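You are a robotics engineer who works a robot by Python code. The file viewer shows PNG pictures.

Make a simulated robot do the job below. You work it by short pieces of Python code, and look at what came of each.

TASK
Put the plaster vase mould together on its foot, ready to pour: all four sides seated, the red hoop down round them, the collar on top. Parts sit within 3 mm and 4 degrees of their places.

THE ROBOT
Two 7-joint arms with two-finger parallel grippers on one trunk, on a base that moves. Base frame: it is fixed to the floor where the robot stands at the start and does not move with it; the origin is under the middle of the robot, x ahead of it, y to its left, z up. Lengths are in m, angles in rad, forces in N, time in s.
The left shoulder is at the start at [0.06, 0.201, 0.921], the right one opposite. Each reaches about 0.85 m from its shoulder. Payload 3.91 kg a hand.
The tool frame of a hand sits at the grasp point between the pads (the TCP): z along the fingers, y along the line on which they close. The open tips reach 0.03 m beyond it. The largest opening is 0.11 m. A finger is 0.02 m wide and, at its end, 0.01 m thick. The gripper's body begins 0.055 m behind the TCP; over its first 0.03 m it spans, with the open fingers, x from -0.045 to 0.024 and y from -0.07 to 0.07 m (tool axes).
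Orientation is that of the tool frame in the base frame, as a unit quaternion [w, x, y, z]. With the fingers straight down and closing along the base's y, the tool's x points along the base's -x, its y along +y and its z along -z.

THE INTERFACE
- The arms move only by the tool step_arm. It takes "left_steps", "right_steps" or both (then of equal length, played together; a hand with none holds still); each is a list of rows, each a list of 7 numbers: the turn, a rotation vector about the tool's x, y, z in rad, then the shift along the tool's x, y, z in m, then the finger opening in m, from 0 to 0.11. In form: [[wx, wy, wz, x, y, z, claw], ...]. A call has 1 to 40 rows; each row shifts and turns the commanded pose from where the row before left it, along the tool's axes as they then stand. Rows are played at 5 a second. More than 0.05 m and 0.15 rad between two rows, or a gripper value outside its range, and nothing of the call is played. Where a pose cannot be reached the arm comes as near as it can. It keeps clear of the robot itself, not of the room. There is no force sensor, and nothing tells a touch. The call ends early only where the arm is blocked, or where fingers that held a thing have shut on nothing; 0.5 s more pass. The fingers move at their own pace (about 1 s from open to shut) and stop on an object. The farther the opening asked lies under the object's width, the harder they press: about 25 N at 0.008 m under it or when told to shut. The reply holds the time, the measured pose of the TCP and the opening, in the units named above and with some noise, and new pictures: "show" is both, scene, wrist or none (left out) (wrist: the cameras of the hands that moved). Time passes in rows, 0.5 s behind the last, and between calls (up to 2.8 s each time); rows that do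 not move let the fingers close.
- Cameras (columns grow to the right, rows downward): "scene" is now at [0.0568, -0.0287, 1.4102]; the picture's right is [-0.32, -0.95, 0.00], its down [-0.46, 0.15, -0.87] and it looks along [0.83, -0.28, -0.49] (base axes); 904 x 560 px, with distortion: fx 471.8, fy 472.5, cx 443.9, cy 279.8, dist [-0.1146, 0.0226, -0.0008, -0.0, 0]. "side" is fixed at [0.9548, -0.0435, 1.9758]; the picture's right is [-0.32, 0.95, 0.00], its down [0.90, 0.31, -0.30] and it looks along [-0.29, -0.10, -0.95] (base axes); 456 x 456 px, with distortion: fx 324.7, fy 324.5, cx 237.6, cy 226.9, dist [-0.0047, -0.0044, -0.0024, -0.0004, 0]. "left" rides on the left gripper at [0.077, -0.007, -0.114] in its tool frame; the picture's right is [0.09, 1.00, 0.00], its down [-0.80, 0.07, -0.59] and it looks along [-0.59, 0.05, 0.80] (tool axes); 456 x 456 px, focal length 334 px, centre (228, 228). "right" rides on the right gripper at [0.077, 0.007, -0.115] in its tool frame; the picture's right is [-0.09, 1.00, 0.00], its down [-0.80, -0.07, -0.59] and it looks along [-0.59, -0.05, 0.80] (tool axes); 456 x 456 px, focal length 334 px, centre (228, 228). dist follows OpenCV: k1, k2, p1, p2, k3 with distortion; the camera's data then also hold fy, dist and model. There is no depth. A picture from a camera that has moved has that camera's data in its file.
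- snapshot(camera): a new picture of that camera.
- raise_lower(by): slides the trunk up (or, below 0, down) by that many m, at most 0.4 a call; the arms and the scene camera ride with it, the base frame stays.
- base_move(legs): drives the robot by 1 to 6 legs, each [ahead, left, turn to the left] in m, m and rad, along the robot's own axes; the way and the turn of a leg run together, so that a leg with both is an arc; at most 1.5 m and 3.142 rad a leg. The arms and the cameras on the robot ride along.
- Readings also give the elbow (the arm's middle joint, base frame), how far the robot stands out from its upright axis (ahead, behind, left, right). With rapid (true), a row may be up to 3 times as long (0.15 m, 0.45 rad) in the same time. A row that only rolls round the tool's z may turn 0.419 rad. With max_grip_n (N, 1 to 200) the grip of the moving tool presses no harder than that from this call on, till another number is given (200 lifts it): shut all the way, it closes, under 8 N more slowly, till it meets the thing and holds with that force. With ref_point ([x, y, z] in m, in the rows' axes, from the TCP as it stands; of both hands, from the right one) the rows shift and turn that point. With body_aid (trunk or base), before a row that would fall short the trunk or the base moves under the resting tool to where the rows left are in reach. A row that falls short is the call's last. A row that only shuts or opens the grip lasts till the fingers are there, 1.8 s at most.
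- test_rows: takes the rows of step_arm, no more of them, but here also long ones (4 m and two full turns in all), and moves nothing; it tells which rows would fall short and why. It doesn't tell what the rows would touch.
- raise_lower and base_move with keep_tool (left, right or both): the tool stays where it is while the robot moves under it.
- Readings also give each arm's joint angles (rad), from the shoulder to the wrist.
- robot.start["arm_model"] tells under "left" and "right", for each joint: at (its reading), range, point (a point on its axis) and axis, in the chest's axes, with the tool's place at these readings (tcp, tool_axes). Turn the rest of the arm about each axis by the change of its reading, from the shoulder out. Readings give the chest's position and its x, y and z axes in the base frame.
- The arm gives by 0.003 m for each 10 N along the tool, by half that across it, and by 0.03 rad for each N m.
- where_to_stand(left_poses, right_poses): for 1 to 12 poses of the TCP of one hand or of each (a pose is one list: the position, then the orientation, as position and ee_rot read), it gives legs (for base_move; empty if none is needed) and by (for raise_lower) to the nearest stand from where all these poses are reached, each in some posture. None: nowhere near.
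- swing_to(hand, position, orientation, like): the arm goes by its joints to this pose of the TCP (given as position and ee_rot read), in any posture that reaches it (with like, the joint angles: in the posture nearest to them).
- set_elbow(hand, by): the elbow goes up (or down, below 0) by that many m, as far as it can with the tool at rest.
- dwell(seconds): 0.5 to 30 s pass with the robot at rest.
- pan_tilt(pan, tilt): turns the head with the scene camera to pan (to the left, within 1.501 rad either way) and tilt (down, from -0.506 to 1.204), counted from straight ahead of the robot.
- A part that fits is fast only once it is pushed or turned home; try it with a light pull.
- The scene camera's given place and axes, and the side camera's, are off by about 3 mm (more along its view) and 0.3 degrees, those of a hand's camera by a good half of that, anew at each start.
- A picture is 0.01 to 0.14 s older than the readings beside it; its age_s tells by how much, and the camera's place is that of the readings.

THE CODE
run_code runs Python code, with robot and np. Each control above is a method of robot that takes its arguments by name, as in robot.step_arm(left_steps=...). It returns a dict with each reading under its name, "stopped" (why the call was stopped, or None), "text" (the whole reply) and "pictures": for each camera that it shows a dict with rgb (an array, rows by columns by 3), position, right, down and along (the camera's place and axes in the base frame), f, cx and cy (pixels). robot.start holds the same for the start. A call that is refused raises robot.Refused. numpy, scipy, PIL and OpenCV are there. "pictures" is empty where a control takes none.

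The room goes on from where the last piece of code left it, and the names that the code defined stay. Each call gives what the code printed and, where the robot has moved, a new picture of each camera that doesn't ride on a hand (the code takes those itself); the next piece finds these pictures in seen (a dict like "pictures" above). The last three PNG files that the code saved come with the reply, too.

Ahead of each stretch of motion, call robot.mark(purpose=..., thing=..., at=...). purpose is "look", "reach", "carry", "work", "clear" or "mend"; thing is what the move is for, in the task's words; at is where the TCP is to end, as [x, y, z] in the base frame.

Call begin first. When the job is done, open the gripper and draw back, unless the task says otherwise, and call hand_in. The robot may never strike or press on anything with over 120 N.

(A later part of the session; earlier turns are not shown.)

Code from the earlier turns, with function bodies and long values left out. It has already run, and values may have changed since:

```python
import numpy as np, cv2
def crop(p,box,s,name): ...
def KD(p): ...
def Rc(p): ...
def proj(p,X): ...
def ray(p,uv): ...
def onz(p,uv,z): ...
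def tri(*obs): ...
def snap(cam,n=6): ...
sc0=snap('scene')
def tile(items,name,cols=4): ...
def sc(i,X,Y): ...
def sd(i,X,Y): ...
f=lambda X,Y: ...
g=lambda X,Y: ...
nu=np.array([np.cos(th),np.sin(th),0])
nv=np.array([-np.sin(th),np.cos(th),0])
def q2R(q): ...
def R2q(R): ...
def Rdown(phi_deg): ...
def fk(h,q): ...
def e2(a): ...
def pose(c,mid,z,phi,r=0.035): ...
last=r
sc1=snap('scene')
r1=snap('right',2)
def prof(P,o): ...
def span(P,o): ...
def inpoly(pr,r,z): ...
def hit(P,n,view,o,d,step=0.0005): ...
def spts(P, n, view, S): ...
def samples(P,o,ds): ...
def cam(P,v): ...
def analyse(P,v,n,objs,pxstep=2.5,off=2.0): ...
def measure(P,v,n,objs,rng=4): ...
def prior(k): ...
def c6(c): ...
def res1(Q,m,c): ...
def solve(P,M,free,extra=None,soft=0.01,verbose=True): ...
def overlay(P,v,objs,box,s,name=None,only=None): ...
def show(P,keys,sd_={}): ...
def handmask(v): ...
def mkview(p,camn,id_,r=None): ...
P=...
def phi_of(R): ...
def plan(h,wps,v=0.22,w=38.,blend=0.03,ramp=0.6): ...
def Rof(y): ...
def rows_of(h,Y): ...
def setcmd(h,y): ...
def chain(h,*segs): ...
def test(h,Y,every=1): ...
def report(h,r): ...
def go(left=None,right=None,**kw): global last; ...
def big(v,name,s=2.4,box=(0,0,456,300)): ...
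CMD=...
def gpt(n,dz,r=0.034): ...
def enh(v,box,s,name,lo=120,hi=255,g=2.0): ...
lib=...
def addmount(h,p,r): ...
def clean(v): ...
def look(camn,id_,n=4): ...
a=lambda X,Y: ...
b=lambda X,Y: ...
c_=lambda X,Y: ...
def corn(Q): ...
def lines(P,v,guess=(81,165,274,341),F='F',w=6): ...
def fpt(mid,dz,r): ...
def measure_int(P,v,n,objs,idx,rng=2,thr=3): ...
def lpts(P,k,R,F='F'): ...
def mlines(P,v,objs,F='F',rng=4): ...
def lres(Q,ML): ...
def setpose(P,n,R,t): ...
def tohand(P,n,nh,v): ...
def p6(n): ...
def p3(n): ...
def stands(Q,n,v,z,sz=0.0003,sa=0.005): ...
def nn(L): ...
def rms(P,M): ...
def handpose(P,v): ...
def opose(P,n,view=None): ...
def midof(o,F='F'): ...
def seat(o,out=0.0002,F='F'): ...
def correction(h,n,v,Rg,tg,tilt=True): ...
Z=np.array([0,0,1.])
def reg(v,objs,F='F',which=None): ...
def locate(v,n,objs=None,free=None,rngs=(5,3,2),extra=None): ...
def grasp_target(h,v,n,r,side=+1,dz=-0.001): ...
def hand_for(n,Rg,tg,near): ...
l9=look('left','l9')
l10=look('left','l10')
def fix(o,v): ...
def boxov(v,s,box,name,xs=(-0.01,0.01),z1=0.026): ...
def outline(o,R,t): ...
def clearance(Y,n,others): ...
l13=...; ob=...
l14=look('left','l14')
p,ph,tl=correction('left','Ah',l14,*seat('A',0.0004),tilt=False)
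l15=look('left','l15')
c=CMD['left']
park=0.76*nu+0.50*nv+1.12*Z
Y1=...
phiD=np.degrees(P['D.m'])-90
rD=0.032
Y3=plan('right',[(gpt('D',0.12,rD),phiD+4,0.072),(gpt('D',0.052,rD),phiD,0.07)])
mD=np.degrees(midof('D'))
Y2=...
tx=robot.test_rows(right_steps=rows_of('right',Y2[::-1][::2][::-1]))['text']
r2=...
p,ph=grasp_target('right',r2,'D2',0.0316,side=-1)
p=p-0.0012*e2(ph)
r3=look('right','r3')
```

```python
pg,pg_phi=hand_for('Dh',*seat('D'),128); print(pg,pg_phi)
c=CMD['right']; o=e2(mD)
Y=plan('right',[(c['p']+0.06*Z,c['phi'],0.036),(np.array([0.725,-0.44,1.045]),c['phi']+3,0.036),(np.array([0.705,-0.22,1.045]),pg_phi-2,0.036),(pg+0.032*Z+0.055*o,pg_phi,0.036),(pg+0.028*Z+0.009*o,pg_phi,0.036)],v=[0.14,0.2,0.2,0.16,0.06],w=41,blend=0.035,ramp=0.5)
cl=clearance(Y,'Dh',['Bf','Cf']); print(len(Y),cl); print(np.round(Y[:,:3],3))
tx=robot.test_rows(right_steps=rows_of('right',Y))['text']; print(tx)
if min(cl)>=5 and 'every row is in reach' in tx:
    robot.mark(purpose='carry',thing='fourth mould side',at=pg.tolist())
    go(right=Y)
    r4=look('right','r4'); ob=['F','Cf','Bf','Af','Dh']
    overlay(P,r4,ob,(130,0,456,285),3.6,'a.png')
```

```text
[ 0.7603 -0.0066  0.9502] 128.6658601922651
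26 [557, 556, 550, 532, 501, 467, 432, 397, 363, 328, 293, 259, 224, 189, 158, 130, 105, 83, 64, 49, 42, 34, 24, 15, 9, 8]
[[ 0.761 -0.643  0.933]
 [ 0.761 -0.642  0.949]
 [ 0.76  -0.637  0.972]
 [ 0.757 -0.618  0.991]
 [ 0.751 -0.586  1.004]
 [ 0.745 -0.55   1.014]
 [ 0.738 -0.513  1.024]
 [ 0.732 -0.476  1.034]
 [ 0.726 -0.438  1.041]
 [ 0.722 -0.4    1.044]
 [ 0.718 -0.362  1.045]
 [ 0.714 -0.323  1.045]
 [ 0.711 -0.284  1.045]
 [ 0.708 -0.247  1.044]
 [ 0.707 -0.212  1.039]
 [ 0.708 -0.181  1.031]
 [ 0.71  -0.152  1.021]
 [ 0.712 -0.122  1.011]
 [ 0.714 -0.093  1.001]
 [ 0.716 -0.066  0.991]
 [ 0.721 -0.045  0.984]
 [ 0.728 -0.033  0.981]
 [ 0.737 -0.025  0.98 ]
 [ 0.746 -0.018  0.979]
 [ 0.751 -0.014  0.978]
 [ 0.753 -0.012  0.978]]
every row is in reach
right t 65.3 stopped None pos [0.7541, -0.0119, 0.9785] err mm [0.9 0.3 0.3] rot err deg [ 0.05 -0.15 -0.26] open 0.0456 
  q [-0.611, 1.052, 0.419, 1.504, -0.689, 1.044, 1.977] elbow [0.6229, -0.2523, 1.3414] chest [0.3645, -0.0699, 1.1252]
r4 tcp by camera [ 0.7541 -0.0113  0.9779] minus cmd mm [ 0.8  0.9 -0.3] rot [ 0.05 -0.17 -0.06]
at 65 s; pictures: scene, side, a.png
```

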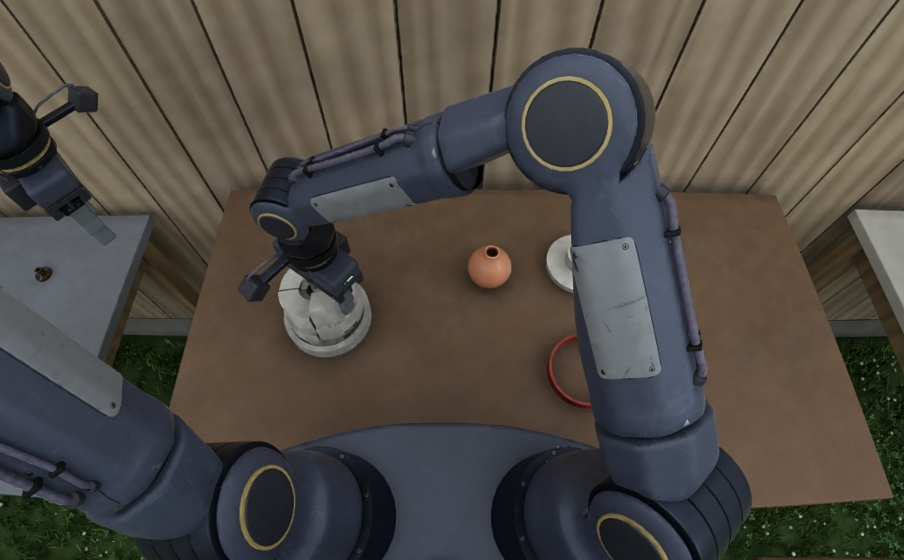

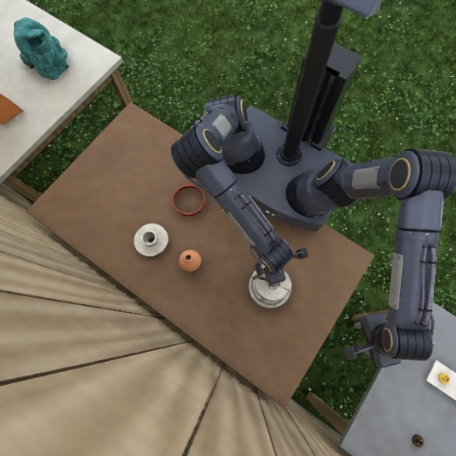

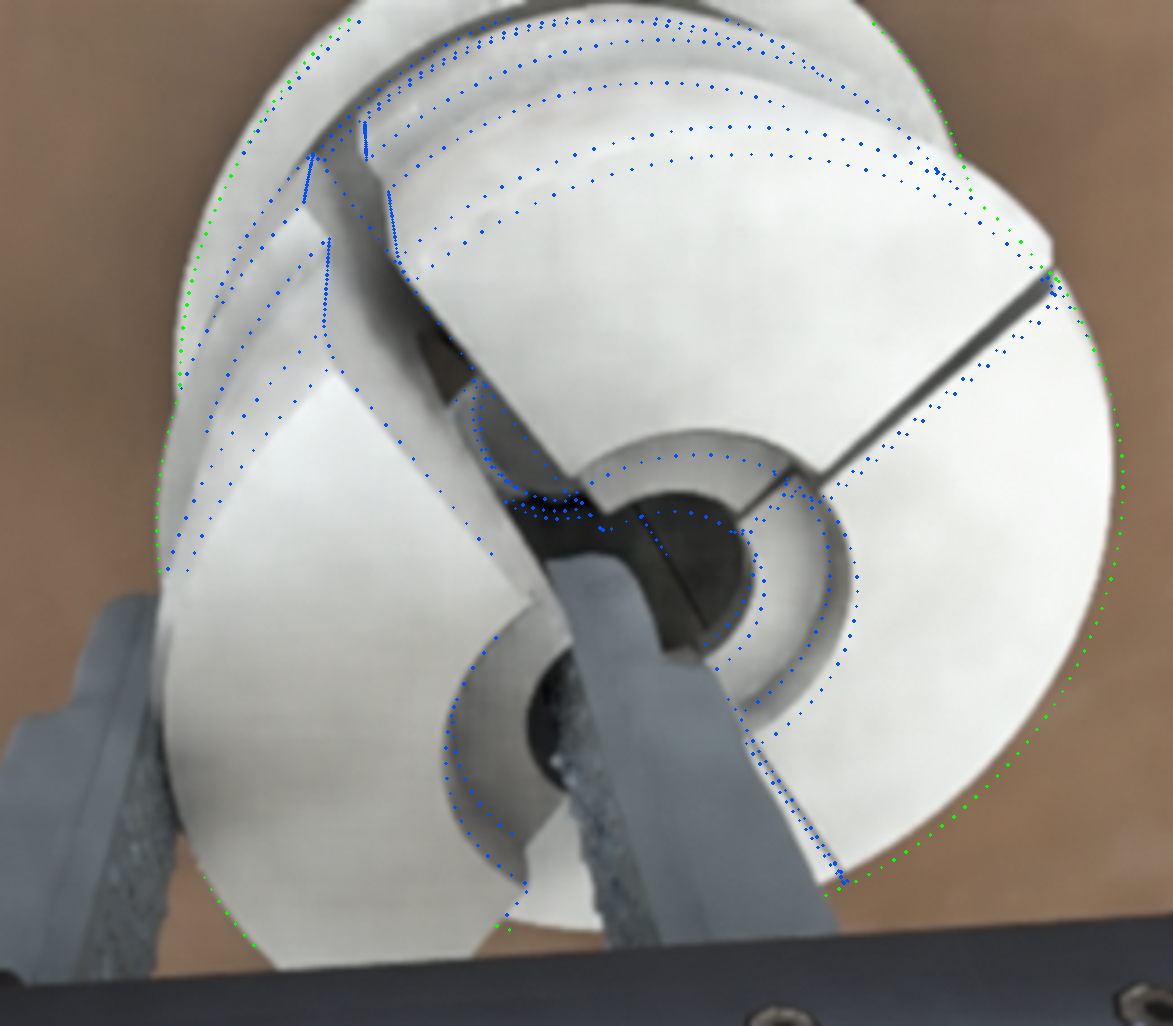

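```python
_prior0=prior
def prior(k):
    a,_,b=k.partition('.')
    if len(b)==2 and b[0] in 'wt' and a[0] in 'lr' and a[1:].isdigit(): return 0.002 if b[0]=='w' else (0.003 if a[0]=='r' else 0.001)
    return _prior0(k)
P['r4.t0'],P['r4.t1']=0.001,0.002
arc=lambda *ids:(lambda S:np.isin(S[:,0],ids)&(np.abs(S[:,1])<0.46))
sets=[(l9,['F','Cf','Bh']),(l10,['F','Cf','Bh']),(l13,['F','Cf','Bf','Ah']),(l15,['F','Cf','Bf','Af']),(r4,ob)]
for rng in(6,3):
    M=nn([measure(P,r4,n,ob,rng) for n in ('F','Cf','Af')]); e=solve(P,M,c6('r4'))
for rng in(3,2):
    M=[];MLs=[]
    for v,o_ in sets:
        M+=nn([measure(P,v,n,o_,rng) for n in o_ if n[1:]!='h']+[measure_int(P,v,'F',o_,arc(3),2,8)]+[measure_int(P,v,n,o_,arc(6),2,8) for n in o_ if n[1:]=='f'])
        if v in () or v['id'] in('l9','l10'): MLs+=[]
    fr=sum([c6(v['id']) for v,_ in sets],[])+p3('Cf')+p3('Af')+p3('Bf')+['Fh','Fr','FH']
    e=solve(P,M,fr,soft=0.0007)
show(P,fr,e); rms(P,M); show(P,p3('F')); print([np.degrees(midof(o_)) for o_ in 'CAB'])
correction('right','Dh',r4,*seat('D'))
overlay(P,r4,ob,(130,0,456,285),3.6,'a.png')
```

```text
l9.w0 -0.6±1.5; l9.w1 -0.9±1.6; l9.w2 -1.3±1.6; l9.t0 0.7±0.3; l9.t1 -0.2±0.4; l9.t2 -1.6±0.3; l10.w0 0.2±1.5; l10.w1 0.3±1.6; l10.w2 -1.5±1.7; l10.t0 -0.0±0.3; l10.t1 -1.6±0.4; l10.t2 0.6±0.3; l13.w0 -0.4±1.3; l13.w1 1.2±1.5; l13.w2 2.6±1.6; l13.t0 -1.5±0.3; l13.t1 -0.8±0.4; l13.t2 0.1±0.4; l15.w0 -1.1±1.3; l15.w1 0.4±1.5; l15.w2 -0.1±1.8; l15.t0 -1.1±0.3; l15.t1 -0.8±0.3; l15.t2 -0.5±0.3; r4.w0 -1.6±1.6; r4.w1 -1.4±1.7; r4.w2 -1.0±1.9; r4.t0 0.6±0.4; r4.t1 1.6±0.4; r4.t2 0.3±0.4; Cf.x 783.2±0.2; Cf.y 14.1±0.1; Cf.m 123.2±0.2; Af.x 784.2±0.2; Af.y 14.1±0.2; Af.m 31.2±0.8; Bf.x 783.9±0.3; Bf.y 12.6±0.1; Bf.m -52.3±0.3; Fh 21.0±0.4; Fr 63.1±0.0; FH 26.1±0.4
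[('l9', 'F', 76, 0.13), ('l9', 'Cf', 63, 0.28), ('l9', 'F', 67, 0.05), ('l9', 'Cf', 14, 0.19), ('l10', 'F', 76, 0.11), ('l10', 'Cf', 48, 0.44), ('l10', 'F', 70, 0.07), ('l10', 'Cf', 14, 0.21), ('l13', 'F', 116, 0.13), ('l13', 'Cf', 32, 0.14), ('l13', 'Bf', 8, 0.2), ('l13', 'F', 63, 0.11), ('l13', 'Bf', 11, 0.19), ('l15', 'F', 113, 0.15), ('l15', 'Bf', 6, 0.36), ('l15', 'Af', 6, 0.3), ('l15', 'F', 86, 0.08), ('l15', 'Bf', 7, 0.2), ('l15', 'Af', 16, 0.27), ('r4', 'F', 51, 0.12), ('r4', 'Bf', 5, 0.23), ('r4', 'Af', 50, 0.33), ('r4', 'F', 17, 0.04), ('r4', 'Cf', 9, 0.66), ('r4', 'Af', 17, 0.69)]
F.x 783.8±0.0; F.y 13.2±0.0; F.m 0.0±0.0
[np.float64(122.66861125164087), np.float64(31.633201149526098), np.float64(307.3904832042803)]
shift mm [  4.9   4.9 -28.8] rot deg [0.12 0.19 0.06]
at 65 s; pictures: a.png
```

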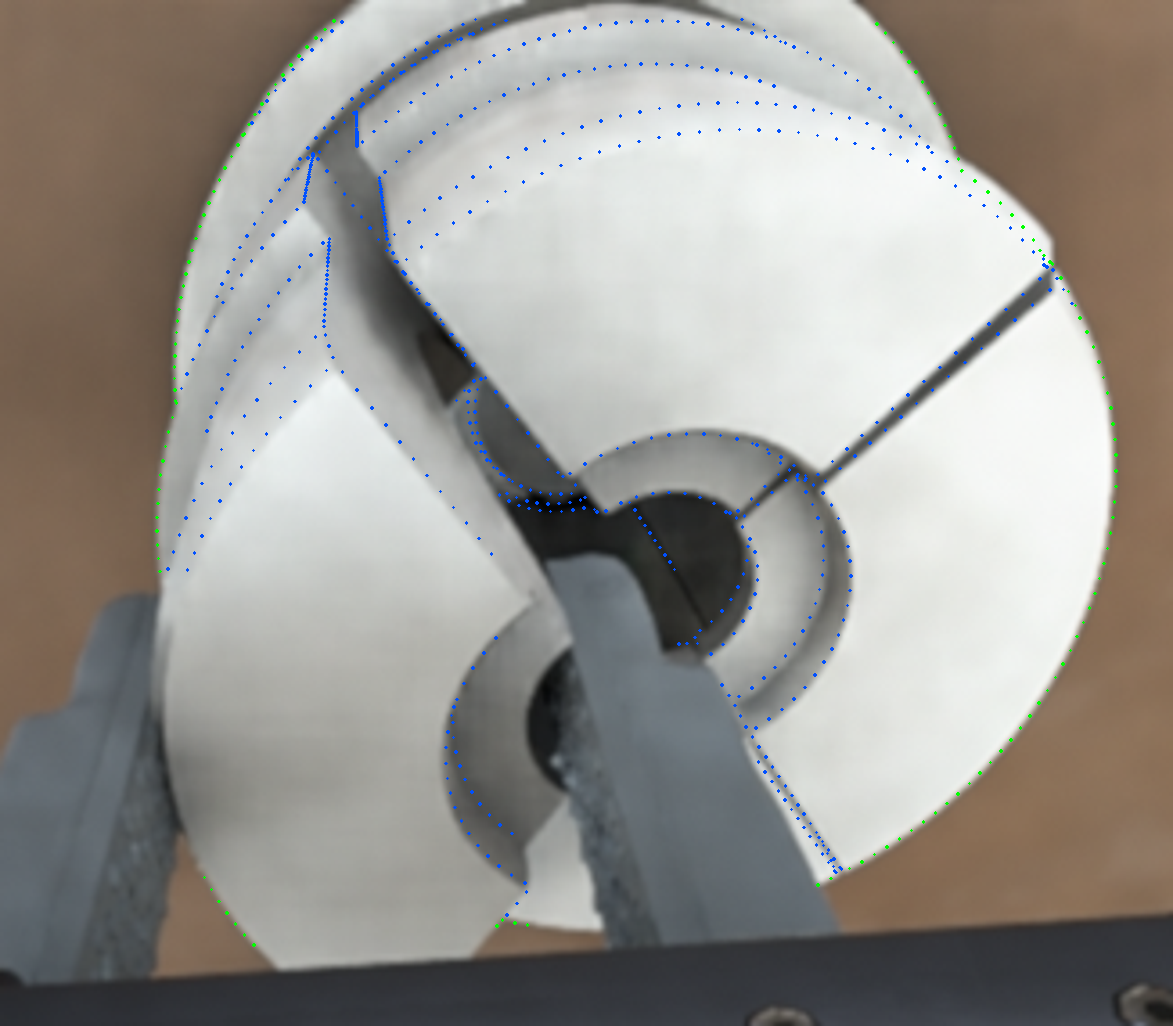

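```python
enh(r4,(200,0,456,260),4.5,'a.png',100,255,2.2)
Pk=dict(P)
for rng in(5,3,2):
    M=nn([measure(P,r4,n,ob,rng) for n in ('F','Cf','Af')]+[measure_int(P,r4,'F',ob,arc(3),2,8)]+[measure_int(P,r4,n,ob,arc(6,8),2,8) for n in('Cf','Af')])
    e=solve(P,M,c6('r4')+p3('Cf')+p3('Af'),soft=0.002)
show(P,c6('r4')+p3('Cf')+p3('Af'),e); rms(P,M)
correction('right','Dh',r4,*seat('D'))
overlay(P,r4,ob,(200,0,456,260),4.5,'b.png')
```

```text
r4.w0 -0.8±1.9; r4.w1 -0.6±1.9; r4.w2 -0.4±2.0; r4.t0 0.9±0.5; r4.t1 1.3±0.5; r4.t2 0.3±0.3; Cf.x 783.9±0.3; Cf.y 15.3±0.2; Cf.m 124.0±1.3; Af.x 784.2±0.3; Af.y 14.1±0.2; Af.m 30.7±2.3
[('r4', 'F', 50, 0.1), ('r4', 'Cf', 10, 0.29), ('r4', 'Af', 48, 0.27), ('r4', 'F', 15, 0.08), ('r4', 'Cf', 23, 0.32), ('r4', 'Af', 28, 0.61)]
shift mm [  4.8   4.6 -28.8] rot deg [0.19 0.17 0.06]
at 65 s; pictures: a.png, b.png
```

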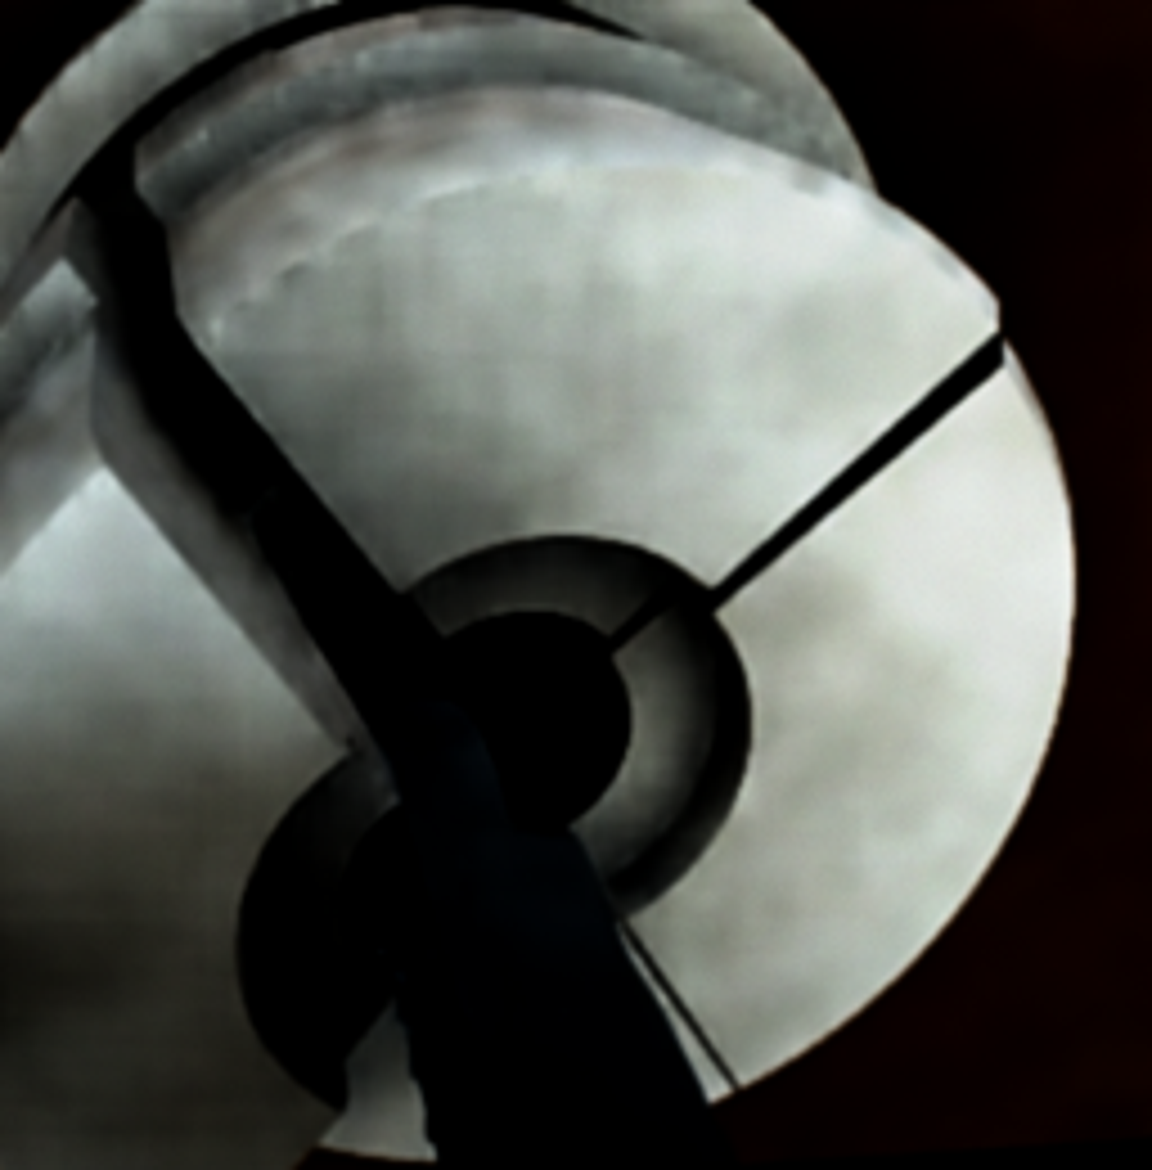

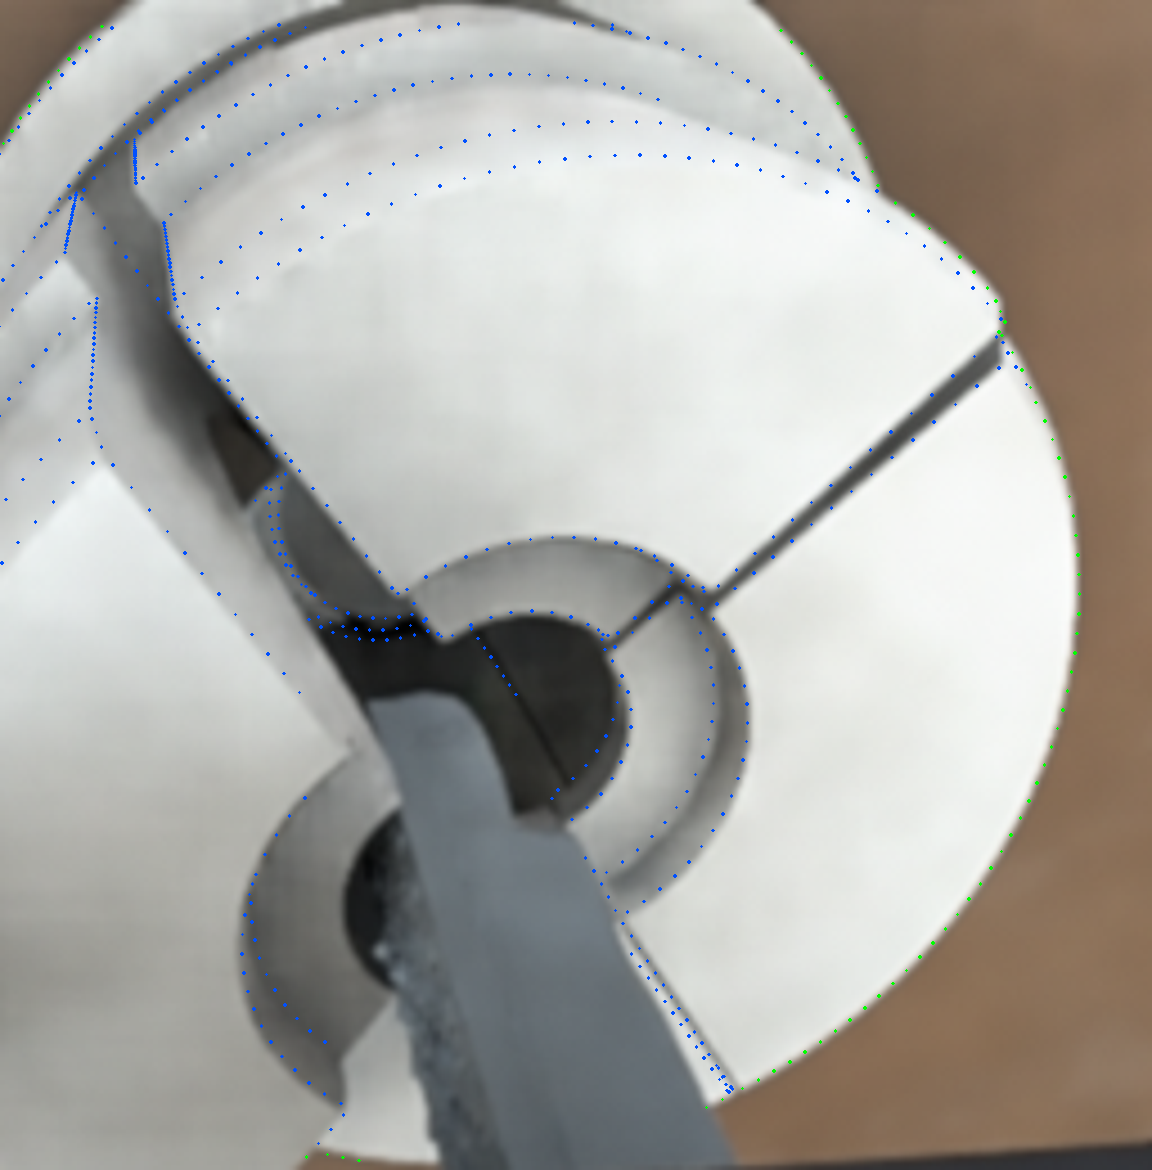

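```python
for k in c6('r4')+p3('Cf')+p3('Af'): P[k]=(P[k]+Pk[k])/2
p,ph,tl=correction('right','Dh',r4,*seat('D',0.0012))
go(right=plan('right',[(p+0.024*Z+0.001*o,ph+0.2,0.036,tl*0.5),(p+0.010*Z,ph+0.2,0.036,tl*0.5)],v=0.02,ramp=0.3,blend=0))
r5=look('right','r5')
def regm(v,ob,prev=None,names=('F','Af'),rngs=(5,3,2)):
    if prev is not None:
        for a_,b_ in zip(c6(v['id']),c6(prev['id'])): P[a_]=P[b_]
    for rng in rngs:
        M=nn([measure(P,v,n,ob,rng) for n in names]+([measure_int(P,v,'F',ob,arc(3),2,8)]+[measure_int(P,v,n,ob,arc(6),2,8) for n in ob if n[1:]=='f'] if rng<4 else []))
        e=solve(P,M,c6(v['id']))
    show(P,c6(v['id']),e); rms(P,M); return M
regm(r5,ob,r4); correction('right','Dh',r5,*seat('D'))
overlay(P,r5,ob,(130,0,456,285),3.6,'a.png')
```

```text
shift mm [  4.1   4.1 -28.8] rot deg [0.15 0.18 0.06]
right t 67.0 stopped None pos [0.7579, -0.0096, 0.96] err mm [ 0.6 -1.6  0.7] rot err deg [-0.08  0.16 -0.01] open 0.0456 
  q [-0.613, 1.1, 0.401, 1.485, -0.7, 1.019, 1.97] elbow [0.6287, -0.2457, 1.3305] chest [0.3645, -0.0698, 1.1253]
r5 tcp by camera [ 0.758  -0.0084  0.96  ] minus cmd mm [ 0.7 -0.4  0.7] rot [ 0.06  0.08 -0.01]
r5.w0 -0.7±1.1; r5.w1 -0.5±1.6; r5.w2 -0.3±1.8; r5.t0 0.6±0.3; r5.t1 0.3±0.2; r5.t2 0.3±0.2
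[('r5', 'F', 64, 0.13), ('r5', 'Af', 36, 0.35), ('r5', 'F', 27, 0.06), ('r5', 'Cf', 14, 0.26), ('r5', 'Af', 16, 0.67)]
shift mm [  1.5   1.2 -10.3] rot deg [ 0.11 -0.17 -0.25]
at 67 s; pictures: scene, side, a.png
```

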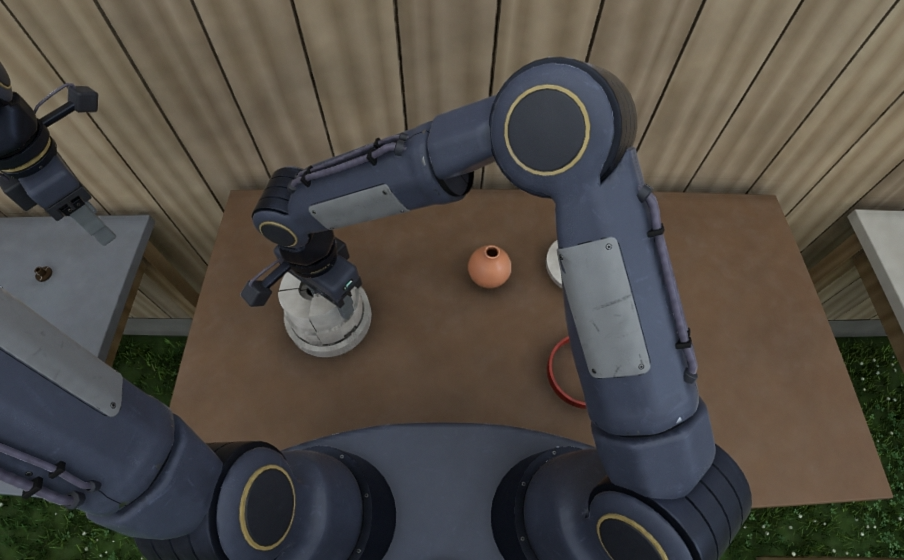

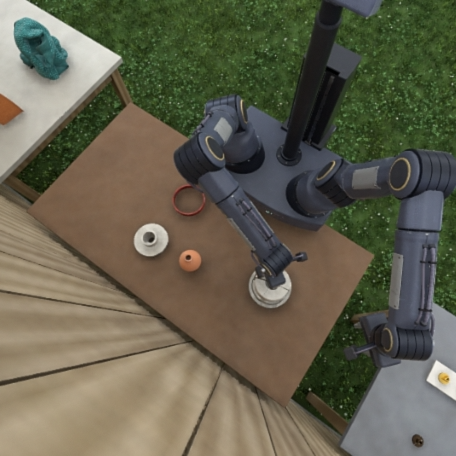

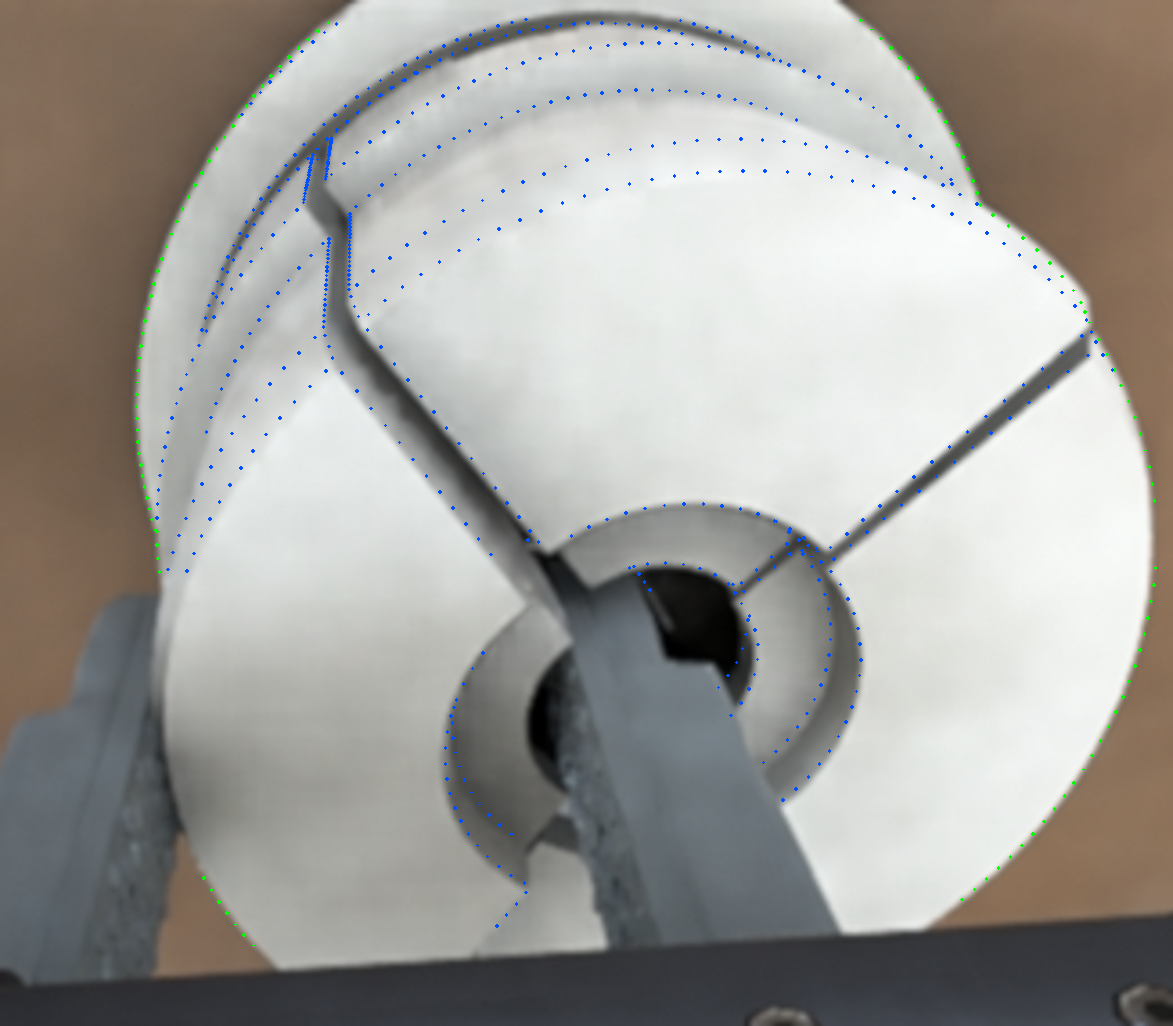

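```python
p,ph,tl=correction('right','Dh',r5,*seat('D',0.0002),tilt=False)
go(right=plan('right',[(p+0.008*Z,ph,0.036,tl),(p-0.0015*Z,ph,0.036,tl)],v=0.015,ramp=0.3,blend=0))
r6=look('right','r6')
regm(r6,ob,r5); correction('right','Dh',r6,*seat('D'))
overlay(P,r6,ob,(130,0,456,285),3.6,'a.png')
```

```text
shift mm [  1.7   1.4 -10.4] rot deg [ 0.11 -0.17 -0.25]
right t 68.4 stopped None pos [0.7601, -0.0076, 0.9494] err mm [ 1.1 -1.   1.9] rot err deg [0.02 0.11 0.14] open 0.0456 
  q [-0.618, 1.121, 0.389, 1.478, -0.707, 1.0, 1.974] elbow [0.6343, -0.2385, 1.3244] chest [0.3642, -0.0698, 1.1253]
r6 tcp by camera [ 0.7587 -0.0072  0.9498] minus cmd mm [-0.3 -0.6  2.3] rot [-0.06 -0.08  0.07]
r6.w0 -2.3±1.2; r6.w1 -1.6±1.6; r6.w2 -1.1±1.8; r6.t0 1.7±0.3; r6.t1 0.9±0.2; r6.t2 0.1±0.2
[('r6', 'F', 68, 0.17), ('r6', 'Af', 18, 0.19), ('r6', 'F', 42, 0.06), ('r6', 'Cf', 10, 0.38), ('r6', 'Af', 15, 0.68)]
shift mm [-0.3 -0.5 -0.5] rot deg [ 0.11  0.   -0.08]
at 68 s; pictures: scene, side, a.png
```

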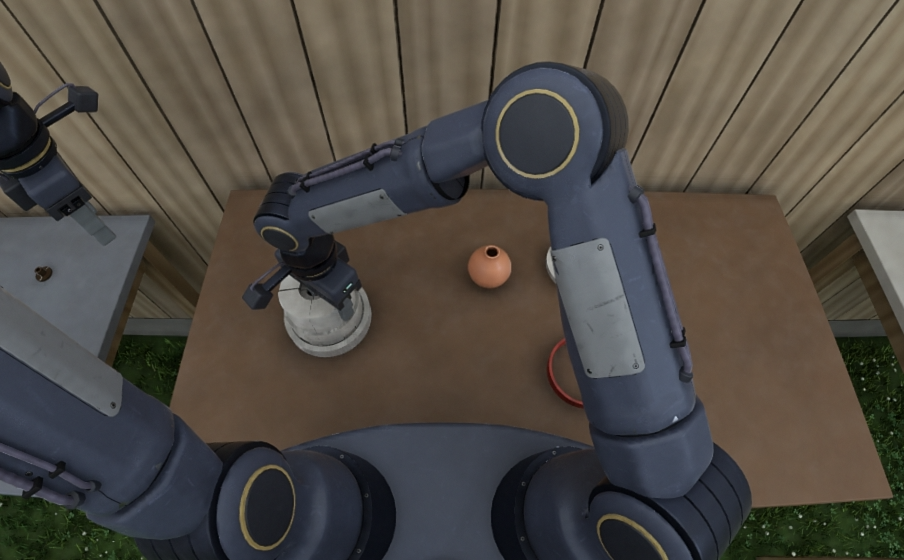

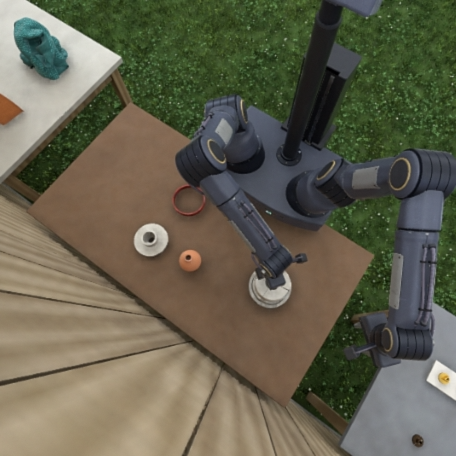

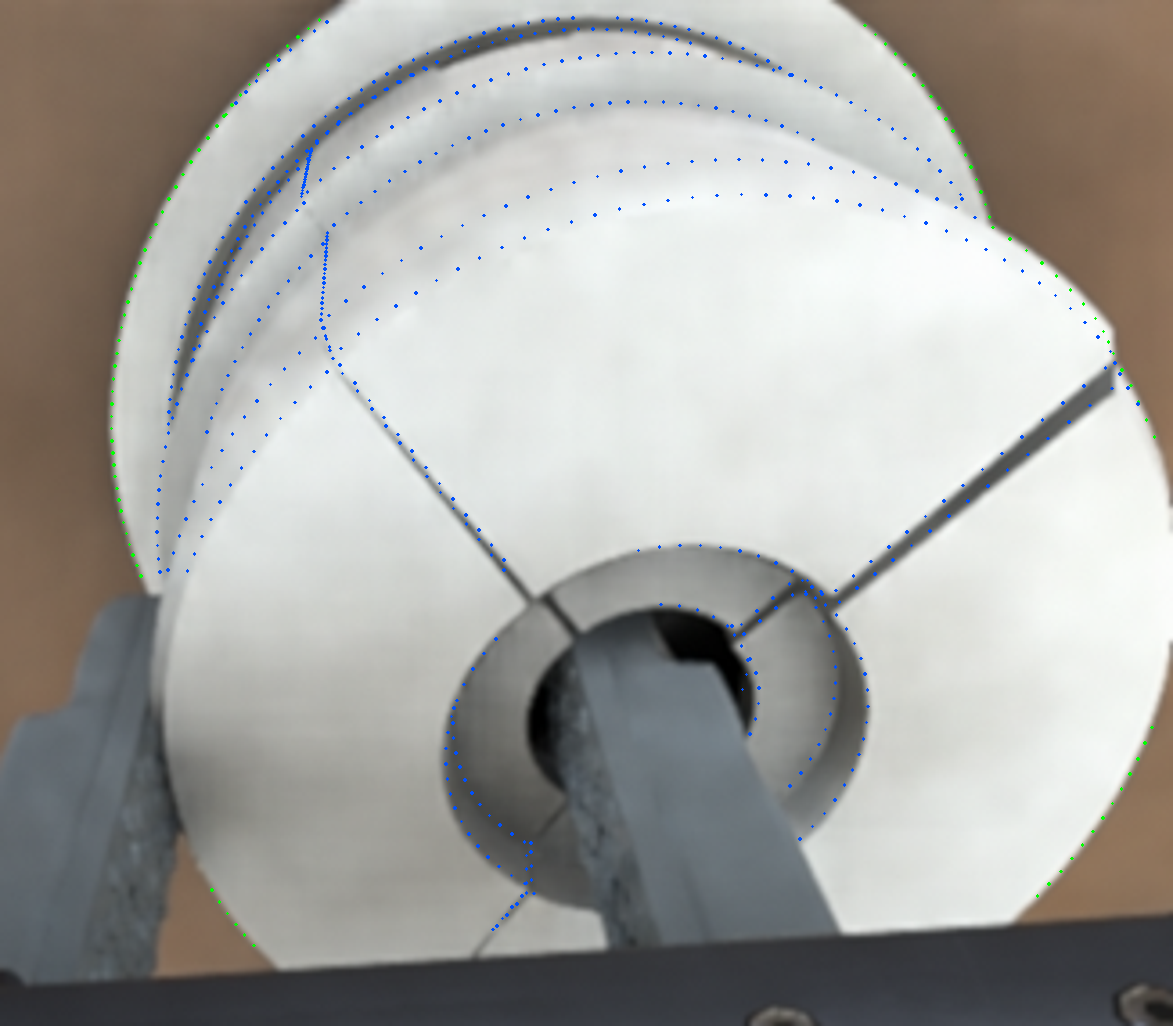

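```python
fix('D',r6)
c=CMD['right']; phiH=205.
def hpt(dz,n='H',r=0.058): return np.array([P[n+'.x'],P[n+'.y'],P['zT']+P['HH']+0.0265+dz])+r*e2(phiH+90)
Y1=chain('right',('grip',0.053),([(c['p']+0.065*Z,c['phi'],0.053,c['tilt']),(hpt(0.10),phiH-3,0.036),(hpt(0.035),phiH,0.036)],dict(v=[0.09,0.2,0.14],blend=0.016,ramp=0.4)))
print(np.round(Y1[:,:3]-c['p'],4)[:7])
Y2=chain('right',([(c['p']+0.065*Z,c['phi'],0.053),(hpt(0.10),phiH-3,0.03),(hpt(-0.008),phiH,0.03)],),([(hpt(0.14),phiH,0.0),(fpt(295,0.07,0.058),phiH,0.0),(fpt(295,0.027,0.058),phiH,0.0)],))
tx=robot.test_rows(right_steps=rows_of('right',Y2[::-1][::2][::-1]))['text']; print(tx)
if 'every row is in reach' in tx:
    robot.mark(purpose='clear',thing='fourth mould side',at=(c['p']+0.06*Z).tolist())
    go(right=Y1[:1])
    r7=look('right','r7'); big(r7,'a.png',3.6,(130,0,456,285))
```

```text
[[ 0.      0.      0.    ]
 [ 0.     -0.      0.0043]
 [ 0.     -0.      0.0171]
 [ 0.     -0.      0.0341]
 [-0.0001 -0.0002  0.0511]
 [-0.0039 -0.0099  0.0627]
 [-0.0164 -0.0419  0.0619]]
every row is in reach
right t 69.4 stopped None pos [0.7586, -0.0073, 0.9473] err mm [-0.4 -0.7 -0.2] rot err deg [-0.08  0.16  0.14] open 0.0528 
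  q [-0.618, 1.124, 0.387, 1.477, -0.707, 0.998, 1.974] elbow [0.6314, -0.2386, 1.325] chest [0.3644, -0.0699, 1.1252]
r7 tcp by camera [ 0.7596 -0.0061  0.9484] minus cmd mm [0.6 0.5 0.9] rot [-0.03  0.04  0.12]
at 69 s; pictures: scene, side, a.png
```

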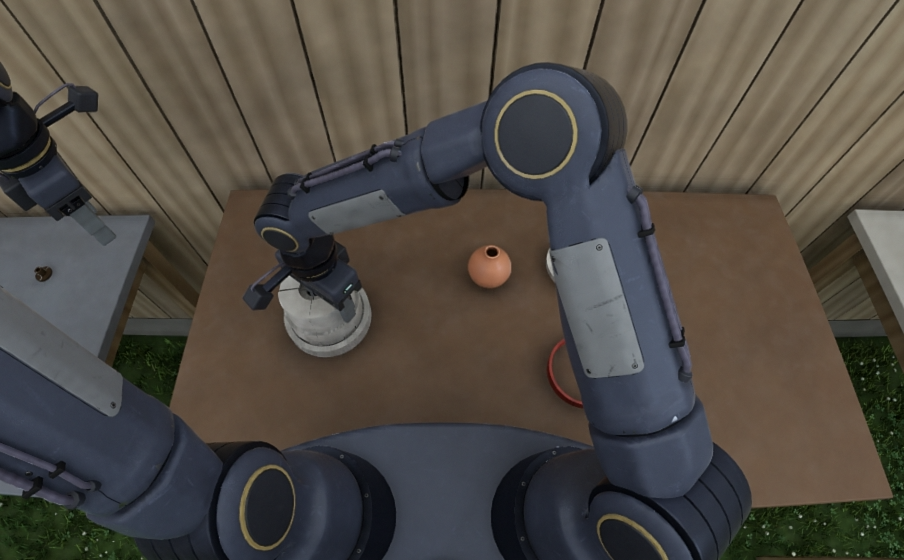

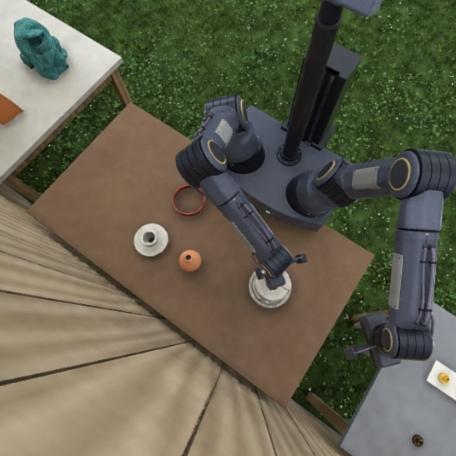

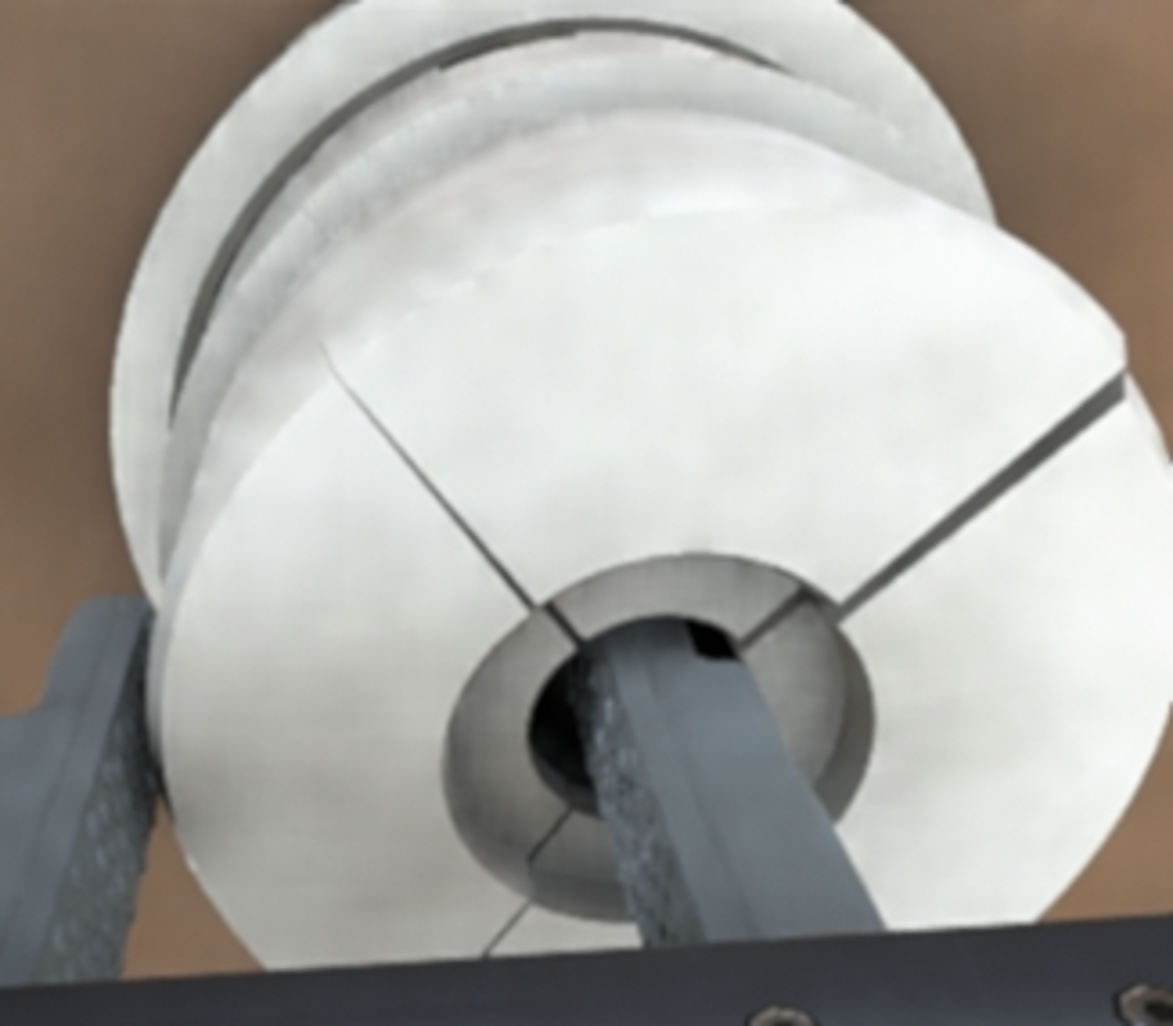

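```python
robot.mark(purpose='reach',thing='red hoop',at=hpt(-0.008).tolist())
go(right=Y1[1:])
r8=look('right','r8'); s8=look('scene','s8',6); d8=look('side','d8',6)
overlay(P,r8,['H'],(0,0,456,285),3,'a.png')
OM=['F','Af','Bf','Cf','Df']
overlay(P,s8,OM,(265,245,385,365),8,'b.png')
```

```text
right t 74.5 stopped None pos [0.5967, -0.4219, 0.9185] err mm [-0.2 -1.9  1.7] rot err deg [0.34 0.07 0.18] open 0.0368 
  q [0.665, 0.478, 0.48, 2.286, -1.079, 0.634, -0.002] elbow [0.4273, -0.4997, 1.377] chest [0.363, -0.0721, 1.1251]
r8 tcp by camera [ 0.5968 -0.4197  0.9185] minus cmd mm [-0.1  0.2  1.7] rot [ 0.37 -0.05  0.24]
at 75 s; pictures: scene, side, a.png, b.png
```

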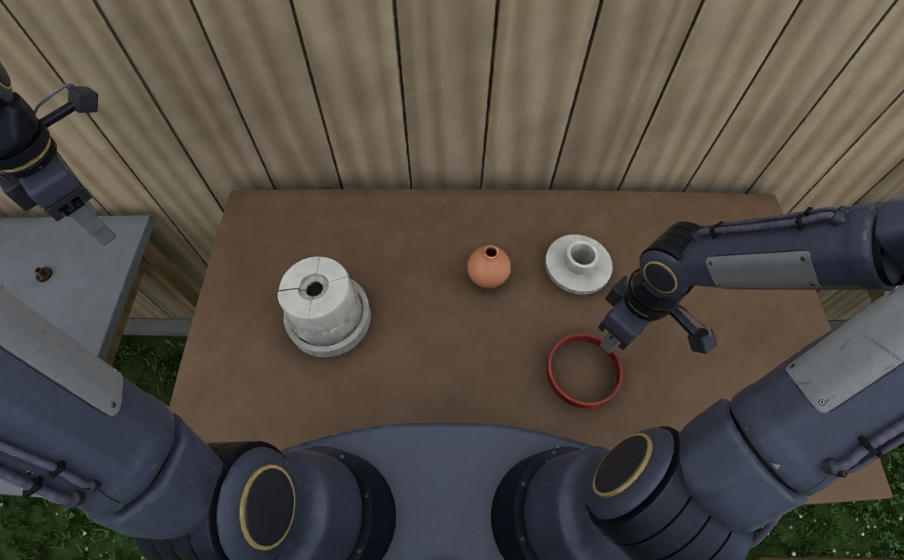

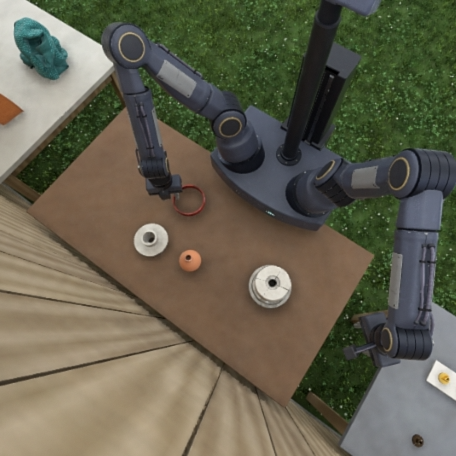

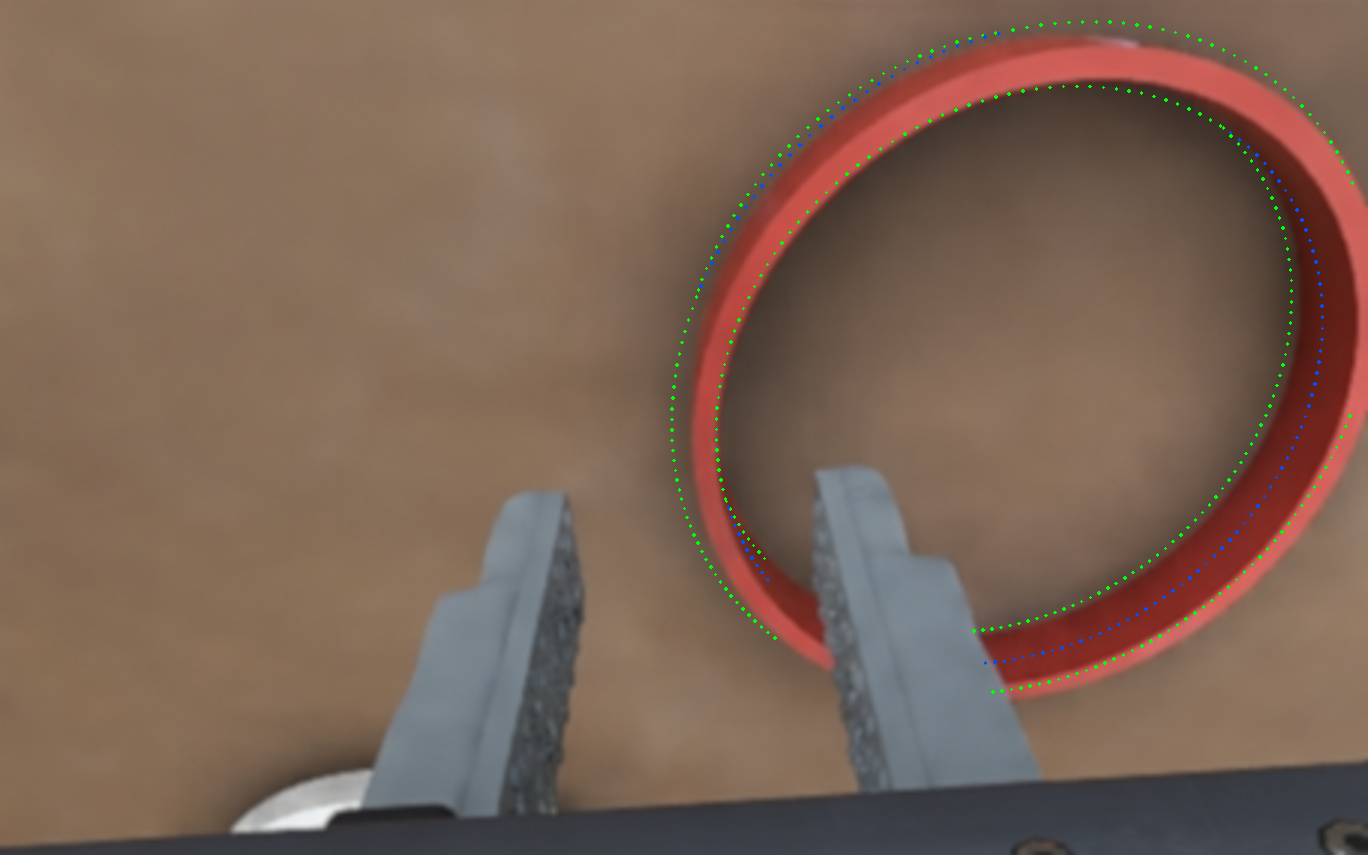

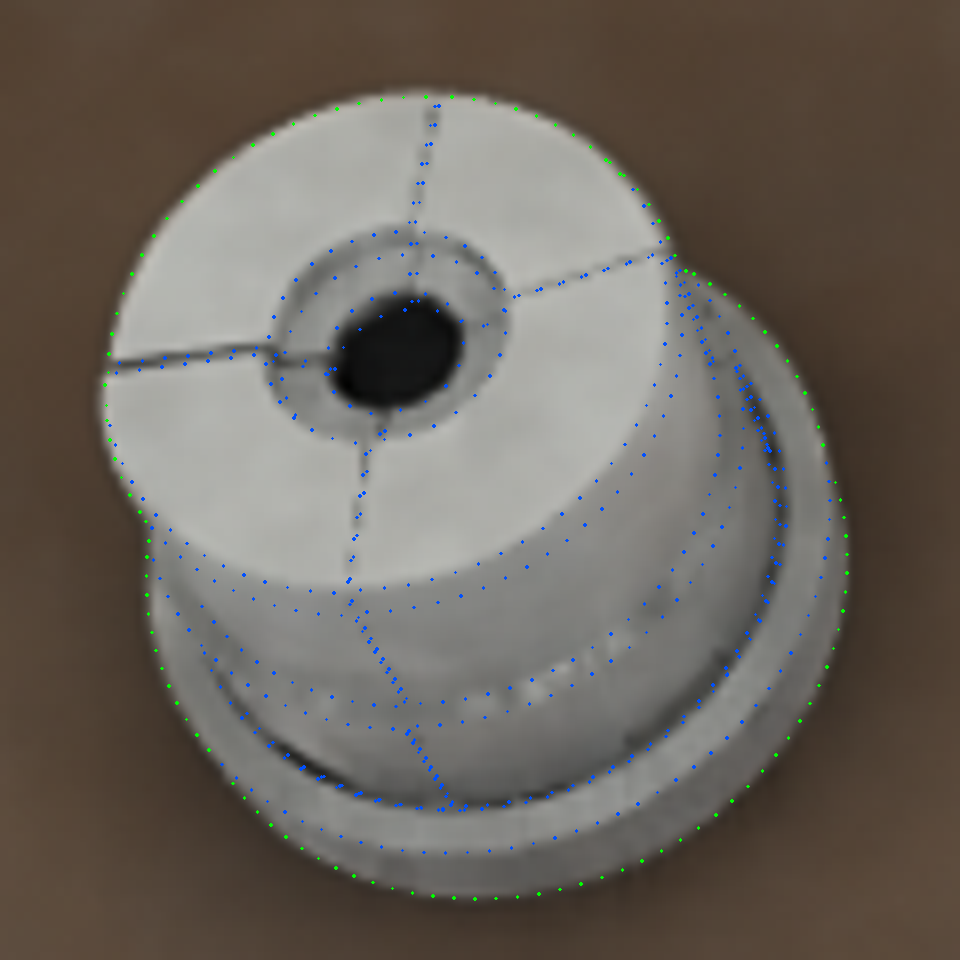

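```python
src=lib[lib.index('def measure(P,v,n'):lib.index('def prior(k)')].replace("200*(im[...,0]-im[...,1])/(im[...,0]+im[...,1]+20)","(im[...,0]-1.25*im[...,1])").replace("(g1>8)","(g1>5)")
exec(src)
P.update(Hr=0.056,Hr0=0.056,HR=0.060,HR0=0.060,HH=0.018)
P['H2.x'],P['H2.y']=P['H.x']-0.0005,P['H.y']+0.002
hd=['Hr','Hr0','HR','HR0','HH']
tie=lambda Q:np.array([(Q['HR']-Q['HR0'])/0.0002])
for rng,fr in((6,[]),(3,hd),(2,hd),(2,hd)):
    M=nn([measure(P,r8,'H2',['H2'],rng),measure_int(P,r8,'H2',['H2'],arc(2,3),2,4)]+[measure(P,v,'H',['H'],2) for v in(sc0,sc1,r1)])
    e=solve(P,M,['H2.x','H2.y','H.x','H.y']+fr,tie)
show(P,['H2.x','H2.y','H.x','H.y']+hd,e); rms(P,M)
overlay(P,r8,['H2'],(200,0,456,260),4.5,'a.png'); overlay(P,sc0,['H'],(490,360,585,435),10,'b.png')
```

```text
H2.x 572.4±0.0; H2.y -365.5±0.1; H.x 572.0±0.1; H.y -367.5±0.1; Hr 55.3±0.1; Hr0 55.3±0.1; HR 59.6±0.1; HR0 59.6±0.1; HH 19.3±0.2
[('r8', 'H2', 278, 0.11), ('r8', 'H2', 123, 0.08), ('sc0', 'H', 155, 0.18), ('sc1', 'H', 169, 0.18), ('r1', 'H', 158, 0.2)]
at 75 s; pictures: a.png, b.png
```

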